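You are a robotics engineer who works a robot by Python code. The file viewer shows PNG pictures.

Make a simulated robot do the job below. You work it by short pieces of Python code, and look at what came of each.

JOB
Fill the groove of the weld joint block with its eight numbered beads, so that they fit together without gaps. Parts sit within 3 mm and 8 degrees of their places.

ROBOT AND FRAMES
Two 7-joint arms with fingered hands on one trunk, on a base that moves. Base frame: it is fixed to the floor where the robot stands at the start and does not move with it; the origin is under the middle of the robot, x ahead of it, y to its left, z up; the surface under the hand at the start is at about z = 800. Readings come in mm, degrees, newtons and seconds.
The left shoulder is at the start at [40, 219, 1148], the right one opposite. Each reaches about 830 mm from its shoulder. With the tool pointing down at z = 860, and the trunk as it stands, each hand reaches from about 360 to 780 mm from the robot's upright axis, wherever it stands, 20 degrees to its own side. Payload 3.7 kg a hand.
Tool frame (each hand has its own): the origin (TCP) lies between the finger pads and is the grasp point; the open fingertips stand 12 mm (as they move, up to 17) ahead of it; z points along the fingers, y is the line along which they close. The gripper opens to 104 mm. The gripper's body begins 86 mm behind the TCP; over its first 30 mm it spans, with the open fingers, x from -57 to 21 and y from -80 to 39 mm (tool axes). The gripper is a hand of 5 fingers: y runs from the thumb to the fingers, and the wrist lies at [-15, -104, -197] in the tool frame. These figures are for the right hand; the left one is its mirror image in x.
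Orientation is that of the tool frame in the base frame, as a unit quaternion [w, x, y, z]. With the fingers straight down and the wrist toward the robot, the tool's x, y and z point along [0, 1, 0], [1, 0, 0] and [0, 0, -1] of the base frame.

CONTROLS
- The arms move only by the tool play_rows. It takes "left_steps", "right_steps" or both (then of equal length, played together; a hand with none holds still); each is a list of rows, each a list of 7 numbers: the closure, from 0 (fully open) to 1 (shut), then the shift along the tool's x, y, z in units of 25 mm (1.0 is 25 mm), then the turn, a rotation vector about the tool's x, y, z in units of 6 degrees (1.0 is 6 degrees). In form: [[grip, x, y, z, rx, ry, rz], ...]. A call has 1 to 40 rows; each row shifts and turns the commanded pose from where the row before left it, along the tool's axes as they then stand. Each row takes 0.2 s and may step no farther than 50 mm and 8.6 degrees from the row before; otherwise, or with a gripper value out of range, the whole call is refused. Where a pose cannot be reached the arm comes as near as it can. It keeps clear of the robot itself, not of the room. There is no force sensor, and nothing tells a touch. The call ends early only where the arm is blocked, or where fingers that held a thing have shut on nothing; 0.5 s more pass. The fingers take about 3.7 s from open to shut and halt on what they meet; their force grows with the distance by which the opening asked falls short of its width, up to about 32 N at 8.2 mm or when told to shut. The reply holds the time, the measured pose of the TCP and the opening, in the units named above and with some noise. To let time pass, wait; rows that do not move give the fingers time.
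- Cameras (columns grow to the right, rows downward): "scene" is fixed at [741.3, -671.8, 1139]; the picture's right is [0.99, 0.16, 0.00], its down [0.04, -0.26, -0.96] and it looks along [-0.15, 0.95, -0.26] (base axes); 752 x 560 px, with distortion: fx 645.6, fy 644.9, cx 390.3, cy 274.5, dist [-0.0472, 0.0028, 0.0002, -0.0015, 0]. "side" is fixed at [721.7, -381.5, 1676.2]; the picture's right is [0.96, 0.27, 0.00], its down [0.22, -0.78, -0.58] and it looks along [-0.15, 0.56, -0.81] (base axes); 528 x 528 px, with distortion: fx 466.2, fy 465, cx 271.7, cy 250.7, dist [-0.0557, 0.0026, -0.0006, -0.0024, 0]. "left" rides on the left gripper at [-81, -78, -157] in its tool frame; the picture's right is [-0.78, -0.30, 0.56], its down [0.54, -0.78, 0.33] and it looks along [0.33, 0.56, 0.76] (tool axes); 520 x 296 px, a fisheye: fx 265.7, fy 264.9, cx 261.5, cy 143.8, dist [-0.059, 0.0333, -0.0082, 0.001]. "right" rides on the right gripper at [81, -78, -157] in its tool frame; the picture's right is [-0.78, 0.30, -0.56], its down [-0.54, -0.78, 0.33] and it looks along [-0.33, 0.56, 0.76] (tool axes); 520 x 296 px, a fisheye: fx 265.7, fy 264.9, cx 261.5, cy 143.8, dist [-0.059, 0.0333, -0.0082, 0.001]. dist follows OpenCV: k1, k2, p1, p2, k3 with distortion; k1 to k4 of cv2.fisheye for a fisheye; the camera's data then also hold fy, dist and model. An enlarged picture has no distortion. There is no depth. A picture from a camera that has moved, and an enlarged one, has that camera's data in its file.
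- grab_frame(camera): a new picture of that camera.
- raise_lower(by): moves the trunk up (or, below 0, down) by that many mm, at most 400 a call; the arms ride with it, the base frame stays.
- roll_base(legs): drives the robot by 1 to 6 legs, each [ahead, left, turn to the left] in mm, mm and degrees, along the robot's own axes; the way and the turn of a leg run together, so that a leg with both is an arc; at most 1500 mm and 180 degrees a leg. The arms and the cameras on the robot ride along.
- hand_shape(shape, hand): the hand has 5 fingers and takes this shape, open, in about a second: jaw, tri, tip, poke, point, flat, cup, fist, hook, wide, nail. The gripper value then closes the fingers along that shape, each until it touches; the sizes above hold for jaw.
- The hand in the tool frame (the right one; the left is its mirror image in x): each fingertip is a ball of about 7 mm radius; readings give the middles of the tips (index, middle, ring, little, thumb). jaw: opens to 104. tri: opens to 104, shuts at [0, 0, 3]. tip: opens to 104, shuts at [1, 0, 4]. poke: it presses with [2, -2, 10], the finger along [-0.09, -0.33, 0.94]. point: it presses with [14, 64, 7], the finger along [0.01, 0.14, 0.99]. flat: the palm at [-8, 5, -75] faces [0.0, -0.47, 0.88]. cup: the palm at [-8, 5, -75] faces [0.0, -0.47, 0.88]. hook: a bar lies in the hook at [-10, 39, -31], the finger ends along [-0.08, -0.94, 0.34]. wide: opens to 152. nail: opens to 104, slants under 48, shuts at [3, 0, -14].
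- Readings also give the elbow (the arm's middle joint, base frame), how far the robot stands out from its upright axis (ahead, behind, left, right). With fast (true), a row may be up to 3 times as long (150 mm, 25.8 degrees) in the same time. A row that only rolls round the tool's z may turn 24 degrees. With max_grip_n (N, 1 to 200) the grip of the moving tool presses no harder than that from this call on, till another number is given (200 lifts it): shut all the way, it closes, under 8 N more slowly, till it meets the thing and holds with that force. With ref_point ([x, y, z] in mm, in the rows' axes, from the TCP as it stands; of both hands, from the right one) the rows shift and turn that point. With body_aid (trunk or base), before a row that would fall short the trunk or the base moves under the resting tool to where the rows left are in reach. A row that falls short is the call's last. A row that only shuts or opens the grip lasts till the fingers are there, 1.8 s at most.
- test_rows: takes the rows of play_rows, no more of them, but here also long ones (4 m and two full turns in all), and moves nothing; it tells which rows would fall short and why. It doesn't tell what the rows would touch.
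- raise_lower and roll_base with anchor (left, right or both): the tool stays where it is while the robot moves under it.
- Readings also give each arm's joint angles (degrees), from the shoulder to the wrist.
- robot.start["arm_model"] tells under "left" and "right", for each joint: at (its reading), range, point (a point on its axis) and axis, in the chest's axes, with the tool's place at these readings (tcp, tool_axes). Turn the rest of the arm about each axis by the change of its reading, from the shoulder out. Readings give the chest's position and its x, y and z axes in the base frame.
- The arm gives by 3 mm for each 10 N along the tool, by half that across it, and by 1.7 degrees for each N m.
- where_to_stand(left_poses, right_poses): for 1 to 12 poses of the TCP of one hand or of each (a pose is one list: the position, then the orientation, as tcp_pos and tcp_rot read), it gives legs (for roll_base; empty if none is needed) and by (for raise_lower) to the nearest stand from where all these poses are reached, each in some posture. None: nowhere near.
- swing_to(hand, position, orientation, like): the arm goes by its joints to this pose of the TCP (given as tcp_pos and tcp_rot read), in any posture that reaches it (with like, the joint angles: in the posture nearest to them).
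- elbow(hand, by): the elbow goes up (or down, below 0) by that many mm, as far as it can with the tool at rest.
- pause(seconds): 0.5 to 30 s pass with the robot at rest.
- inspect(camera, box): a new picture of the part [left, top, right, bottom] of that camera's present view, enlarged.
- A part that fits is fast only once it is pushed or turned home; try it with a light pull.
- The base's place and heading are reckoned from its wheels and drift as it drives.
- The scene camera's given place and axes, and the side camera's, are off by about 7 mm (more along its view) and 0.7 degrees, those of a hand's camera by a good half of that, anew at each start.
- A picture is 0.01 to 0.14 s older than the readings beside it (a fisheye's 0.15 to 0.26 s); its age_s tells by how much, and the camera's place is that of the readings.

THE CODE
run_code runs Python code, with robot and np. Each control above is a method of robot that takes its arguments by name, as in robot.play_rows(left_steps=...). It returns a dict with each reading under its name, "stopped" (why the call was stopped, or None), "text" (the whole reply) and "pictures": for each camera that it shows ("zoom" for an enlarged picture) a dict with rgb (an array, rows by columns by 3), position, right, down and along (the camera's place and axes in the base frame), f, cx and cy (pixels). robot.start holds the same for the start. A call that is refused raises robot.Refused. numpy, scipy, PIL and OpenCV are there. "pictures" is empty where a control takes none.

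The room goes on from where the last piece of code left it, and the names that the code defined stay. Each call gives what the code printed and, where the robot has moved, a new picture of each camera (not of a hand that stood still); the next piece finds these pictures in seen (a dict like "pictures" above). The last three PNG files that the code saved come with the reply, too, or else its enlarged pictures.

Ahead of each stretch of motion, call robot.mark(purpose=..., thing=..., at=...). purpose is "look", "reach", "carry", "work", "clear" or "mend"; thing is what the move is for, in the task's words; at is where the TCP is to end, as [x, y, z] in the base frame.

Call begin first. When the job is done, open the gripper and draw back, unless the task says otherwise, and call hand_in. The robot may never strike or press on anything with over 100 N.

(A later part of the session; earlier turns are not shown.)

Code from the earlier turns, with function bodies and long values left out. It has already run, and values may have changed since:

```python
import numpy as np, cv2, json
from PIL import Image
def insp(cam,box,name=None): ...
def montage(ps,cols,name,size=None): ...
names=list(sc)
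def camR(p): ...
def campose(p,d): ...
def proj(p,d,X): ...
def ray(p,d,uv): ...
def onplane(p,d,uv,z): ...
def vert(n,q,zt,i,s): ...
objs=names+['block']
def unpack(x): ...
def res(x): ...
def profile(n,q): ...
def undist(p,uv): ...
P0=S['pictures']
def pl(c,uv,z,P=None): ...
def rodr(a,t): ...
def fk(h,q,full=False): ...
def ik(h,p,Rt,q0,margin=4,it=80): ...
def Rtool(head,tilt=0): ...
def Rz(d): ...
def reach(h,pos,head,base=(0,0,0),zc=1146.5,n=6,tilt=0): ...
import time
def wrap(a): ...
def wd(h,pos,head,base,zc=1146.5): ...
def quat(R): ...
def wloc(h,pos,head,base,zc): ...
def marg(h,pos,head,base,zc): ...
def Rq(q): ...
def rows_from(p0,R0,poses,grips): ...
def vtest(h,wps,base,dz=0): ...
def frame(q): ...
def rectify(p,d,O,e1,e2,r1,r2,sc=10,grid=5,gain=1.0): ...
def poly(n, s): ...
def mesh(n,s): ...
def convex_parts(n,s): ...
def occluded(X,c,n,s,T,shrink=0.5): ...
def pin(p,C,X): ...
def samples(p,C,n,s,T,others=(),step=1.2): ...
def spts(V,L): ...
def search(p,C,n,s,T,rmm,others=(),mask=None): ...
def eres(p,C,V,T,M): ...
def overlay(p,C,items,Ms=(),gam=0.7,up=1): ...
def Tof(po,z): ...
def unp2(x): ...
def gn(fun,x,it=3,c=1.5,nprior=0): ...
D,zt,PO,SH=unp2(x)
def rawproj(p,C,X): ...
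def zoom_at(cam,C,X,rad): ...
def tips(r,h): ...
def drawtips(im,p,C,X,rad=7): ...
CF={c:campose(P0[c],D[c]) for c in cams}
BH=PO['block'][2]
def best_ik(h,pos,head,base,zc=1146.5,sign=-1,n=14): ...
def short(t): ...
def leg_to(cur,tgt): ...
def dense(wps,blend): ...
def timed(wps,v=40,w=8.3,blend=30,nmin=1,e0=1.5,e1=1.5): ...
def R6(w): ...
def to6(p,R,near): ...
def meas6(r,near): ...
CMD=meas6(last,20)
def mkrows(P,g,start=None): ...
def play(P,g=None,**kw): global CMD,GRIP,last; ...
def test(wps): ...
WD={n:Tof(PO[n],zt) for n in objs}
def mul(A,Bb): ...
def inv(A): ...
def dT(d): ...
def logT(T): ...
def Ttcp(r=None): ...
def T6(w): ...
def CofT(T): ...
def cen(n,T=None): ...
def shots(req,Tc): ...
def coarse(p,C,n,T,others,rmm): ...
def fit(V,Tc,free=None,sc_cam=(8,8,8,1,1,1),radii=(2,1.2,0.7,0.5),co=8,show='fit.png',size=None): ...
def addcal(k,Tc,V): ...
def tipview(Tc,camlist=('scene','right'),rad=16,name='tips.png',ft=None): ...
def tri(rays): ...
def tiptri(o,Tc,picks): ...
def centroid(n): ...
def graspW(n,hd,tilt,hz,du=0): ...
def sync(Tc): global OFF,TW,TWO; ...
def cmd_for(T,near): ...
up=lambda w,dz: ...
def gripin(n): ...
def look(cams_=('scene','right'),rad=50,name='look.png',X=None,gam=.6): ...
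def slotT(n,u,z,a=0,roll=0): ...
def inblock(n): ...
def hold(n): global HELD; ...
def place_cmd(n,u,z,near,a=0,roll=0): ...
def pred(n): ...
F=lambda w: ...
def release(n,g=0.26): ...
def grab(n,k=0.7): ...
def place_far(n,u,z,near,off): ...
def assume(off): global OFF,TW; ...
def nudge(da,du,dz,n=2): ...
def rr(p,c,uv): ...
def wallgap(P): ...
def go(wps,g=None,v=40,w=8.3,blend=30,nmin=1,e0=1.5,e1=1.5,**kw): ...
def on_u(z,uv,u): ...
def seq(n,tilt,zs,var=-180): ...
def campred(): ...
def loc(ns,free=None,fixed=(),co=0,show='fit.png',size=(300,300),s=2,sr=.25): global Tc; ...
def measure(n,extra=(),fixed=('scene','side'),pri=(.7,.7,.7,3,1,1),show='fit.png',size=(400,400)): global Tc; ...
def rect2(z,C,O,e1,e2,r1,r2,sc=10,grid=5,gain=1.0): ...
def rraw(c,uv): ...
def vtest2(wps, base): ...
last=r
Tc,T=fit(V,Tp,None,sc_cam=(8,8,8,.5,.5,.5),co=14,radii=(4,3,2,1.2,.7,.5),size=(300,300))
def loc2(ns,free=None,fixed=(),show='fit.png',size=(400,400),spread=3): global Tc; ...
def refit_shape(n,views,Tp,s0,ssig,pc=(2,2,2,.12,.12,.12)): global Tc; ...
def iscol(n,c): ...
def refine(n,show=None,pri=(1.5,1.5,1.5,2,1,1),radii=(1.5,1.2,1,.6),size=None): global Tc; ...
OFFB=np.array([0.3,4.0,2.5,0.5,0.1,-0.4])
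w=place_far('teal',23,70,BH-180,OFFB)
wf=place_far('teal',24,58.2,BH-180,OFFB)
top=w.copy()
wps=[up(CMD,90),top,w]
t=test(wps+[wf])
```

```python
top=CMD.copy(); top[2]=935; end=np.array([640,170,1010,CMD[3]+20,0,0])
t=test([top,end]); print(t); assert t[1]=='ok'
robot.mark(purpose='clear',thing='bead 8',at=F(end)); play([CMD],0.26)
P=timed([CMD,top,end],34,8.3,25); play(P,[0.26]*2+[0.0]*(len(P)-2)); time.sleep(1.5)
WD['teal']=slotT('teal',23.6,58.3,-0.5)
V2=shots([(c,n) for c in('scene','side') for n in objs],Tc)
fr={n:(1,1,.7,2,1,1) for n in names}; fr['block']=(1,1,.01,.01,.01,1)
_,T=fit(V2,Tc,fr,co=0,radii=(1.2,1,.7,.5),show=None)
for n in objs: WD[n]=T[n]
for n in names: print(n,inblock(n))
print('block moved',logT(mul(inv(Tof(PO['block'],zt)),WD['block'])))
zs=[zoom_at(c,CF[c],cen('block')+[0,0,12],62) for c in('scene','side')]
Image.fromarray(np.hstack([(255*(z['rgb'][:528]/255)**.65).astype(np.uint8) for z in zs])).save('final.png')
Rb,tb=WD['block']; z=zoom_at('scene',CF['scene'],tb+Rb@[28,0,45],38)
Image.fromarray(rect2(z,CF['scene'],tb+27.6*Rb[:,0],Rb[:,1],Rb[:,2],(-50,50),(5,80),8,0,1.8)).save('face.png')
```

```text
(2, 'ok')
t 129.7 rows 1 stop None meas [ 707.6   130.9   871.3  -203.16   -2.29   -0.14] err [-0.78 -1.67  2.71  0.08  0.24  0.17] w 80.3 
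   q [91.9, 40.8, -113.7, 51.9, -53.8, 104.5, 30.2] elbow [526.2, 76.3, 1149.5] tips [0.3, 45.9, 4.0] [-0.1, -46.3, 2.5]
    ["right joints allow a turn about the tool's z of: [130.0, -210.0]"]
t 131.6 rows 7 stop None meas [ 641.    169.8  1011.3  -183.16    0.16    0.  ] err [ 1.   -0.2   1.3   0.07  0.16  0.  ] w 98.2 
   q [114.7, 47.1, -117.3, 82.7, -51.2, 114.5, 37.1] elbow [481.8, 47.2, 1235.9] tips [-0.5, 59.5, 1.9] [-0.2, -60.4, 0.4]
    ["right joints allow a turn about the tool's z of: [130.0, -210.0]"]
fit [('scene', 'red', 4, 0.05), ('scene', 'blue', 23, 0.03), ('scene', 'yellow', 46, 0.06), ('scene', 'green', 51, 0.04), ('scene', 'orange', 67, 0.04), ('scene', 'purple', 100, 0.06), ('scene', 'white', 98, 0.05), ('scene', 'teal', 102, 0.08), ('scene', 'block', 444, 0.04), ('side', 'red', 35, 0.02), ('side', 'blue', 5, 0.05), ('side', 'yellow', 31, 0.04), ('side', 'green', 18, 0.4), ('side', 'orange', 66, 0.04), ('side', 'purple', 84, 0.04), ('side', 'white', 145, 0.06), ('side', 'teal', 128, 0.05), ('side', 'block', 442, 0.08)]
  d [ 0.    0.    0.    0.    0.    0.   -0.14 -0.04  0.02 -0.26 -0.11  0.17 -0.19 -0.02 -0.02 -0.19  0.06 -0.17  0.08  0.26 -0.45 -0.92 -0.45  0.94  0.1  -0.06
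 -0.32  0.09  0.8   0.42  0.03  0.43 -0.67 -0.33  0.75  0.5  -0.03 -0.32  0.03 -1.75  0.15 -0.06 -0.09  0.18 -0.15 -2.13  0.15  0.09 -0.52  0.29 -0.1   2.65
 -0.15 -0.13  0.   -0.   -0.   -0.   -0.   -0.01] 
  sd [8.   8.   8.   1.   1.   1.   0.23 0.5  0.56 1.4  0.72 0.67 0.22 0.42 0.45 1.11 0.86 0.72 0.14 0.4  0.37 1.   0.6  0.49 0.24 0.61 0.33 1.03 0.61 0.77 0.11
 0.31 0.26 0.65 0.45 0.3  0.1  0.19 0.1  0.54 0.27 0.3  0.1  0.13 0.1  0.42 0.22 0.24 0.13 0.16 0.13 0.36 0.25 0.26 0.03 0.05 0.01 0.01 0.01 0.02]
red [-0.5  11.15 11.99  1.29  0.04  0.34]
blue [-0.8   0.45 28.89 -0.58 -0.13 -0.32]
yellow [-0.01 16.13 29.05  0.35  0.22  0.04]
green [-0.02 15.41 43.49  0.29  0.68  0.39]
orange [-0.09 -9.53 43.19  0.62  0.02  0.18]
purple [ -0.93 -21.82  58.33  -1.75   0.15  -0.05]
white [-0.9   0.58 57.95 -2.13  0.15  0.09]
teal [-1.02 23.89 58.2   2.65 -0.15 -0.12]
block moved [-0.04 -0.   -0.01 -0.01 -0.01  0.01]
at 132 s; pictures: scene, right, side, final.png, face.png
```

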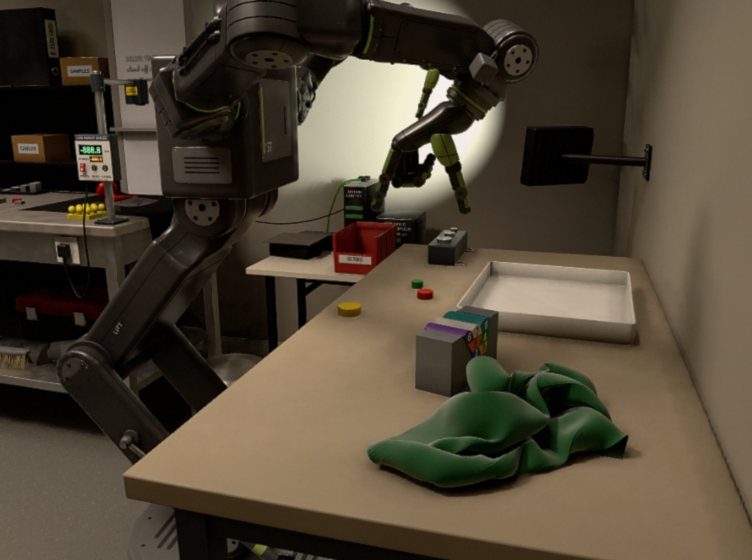

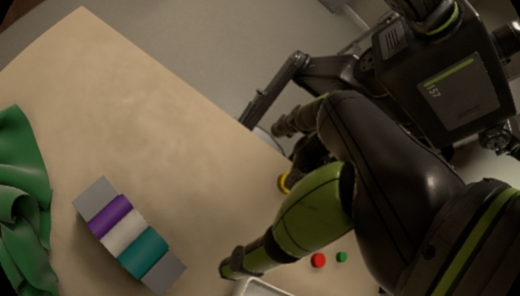

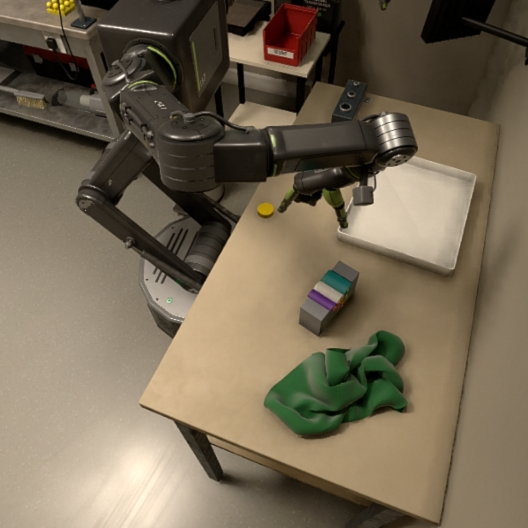

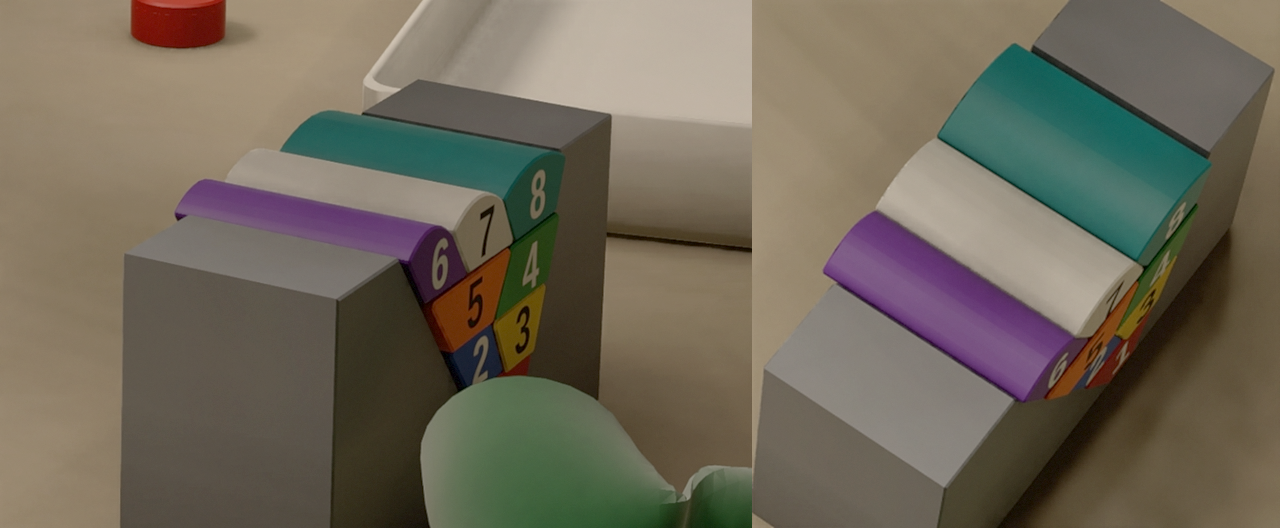

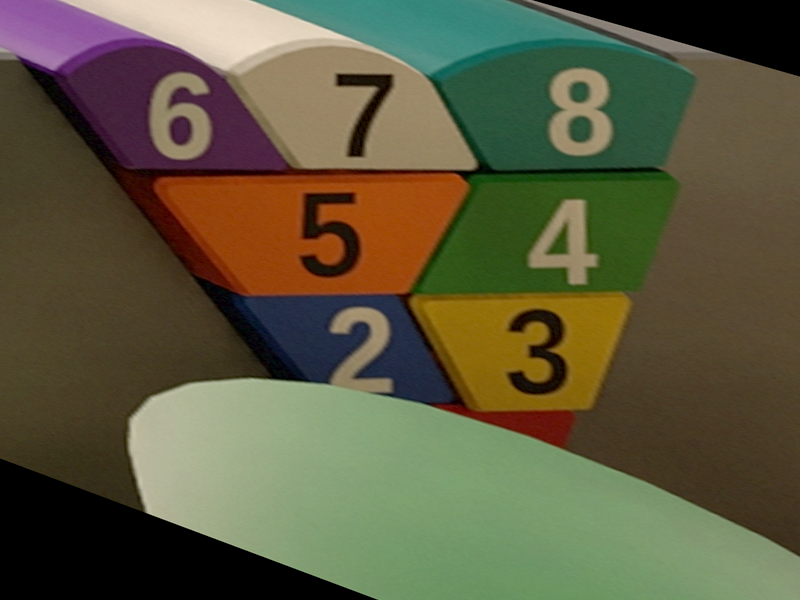

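```python
z=zoom_at('right',CofT(campred()),cen('block')+[0,0,35],62)
now=robot.grab_frame(camera='scene')['pictures']['scene']['rgb']
a=P0['scene']['rgb'][220:520,300:700];b=now[220:520,300:700]
cmp_=cv2.resize(np.vstack([a,b]),(347,520))
Image.fromarray(np.hstack([(255*(z['rgb']/255)**.7).astype(np.uint8),cmp_])).save('last.png')
```

```text
at 132 s; pictures: last.png
```

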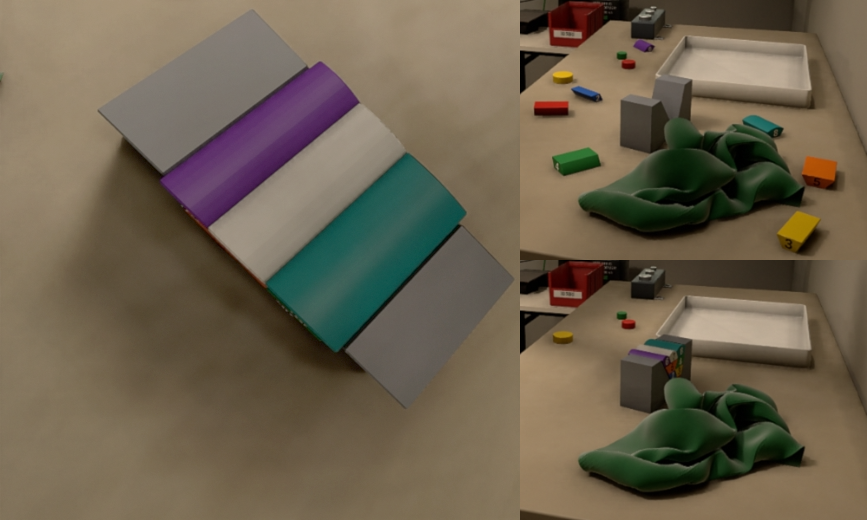

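Request:
hand_in()

```text
Handed in.
```

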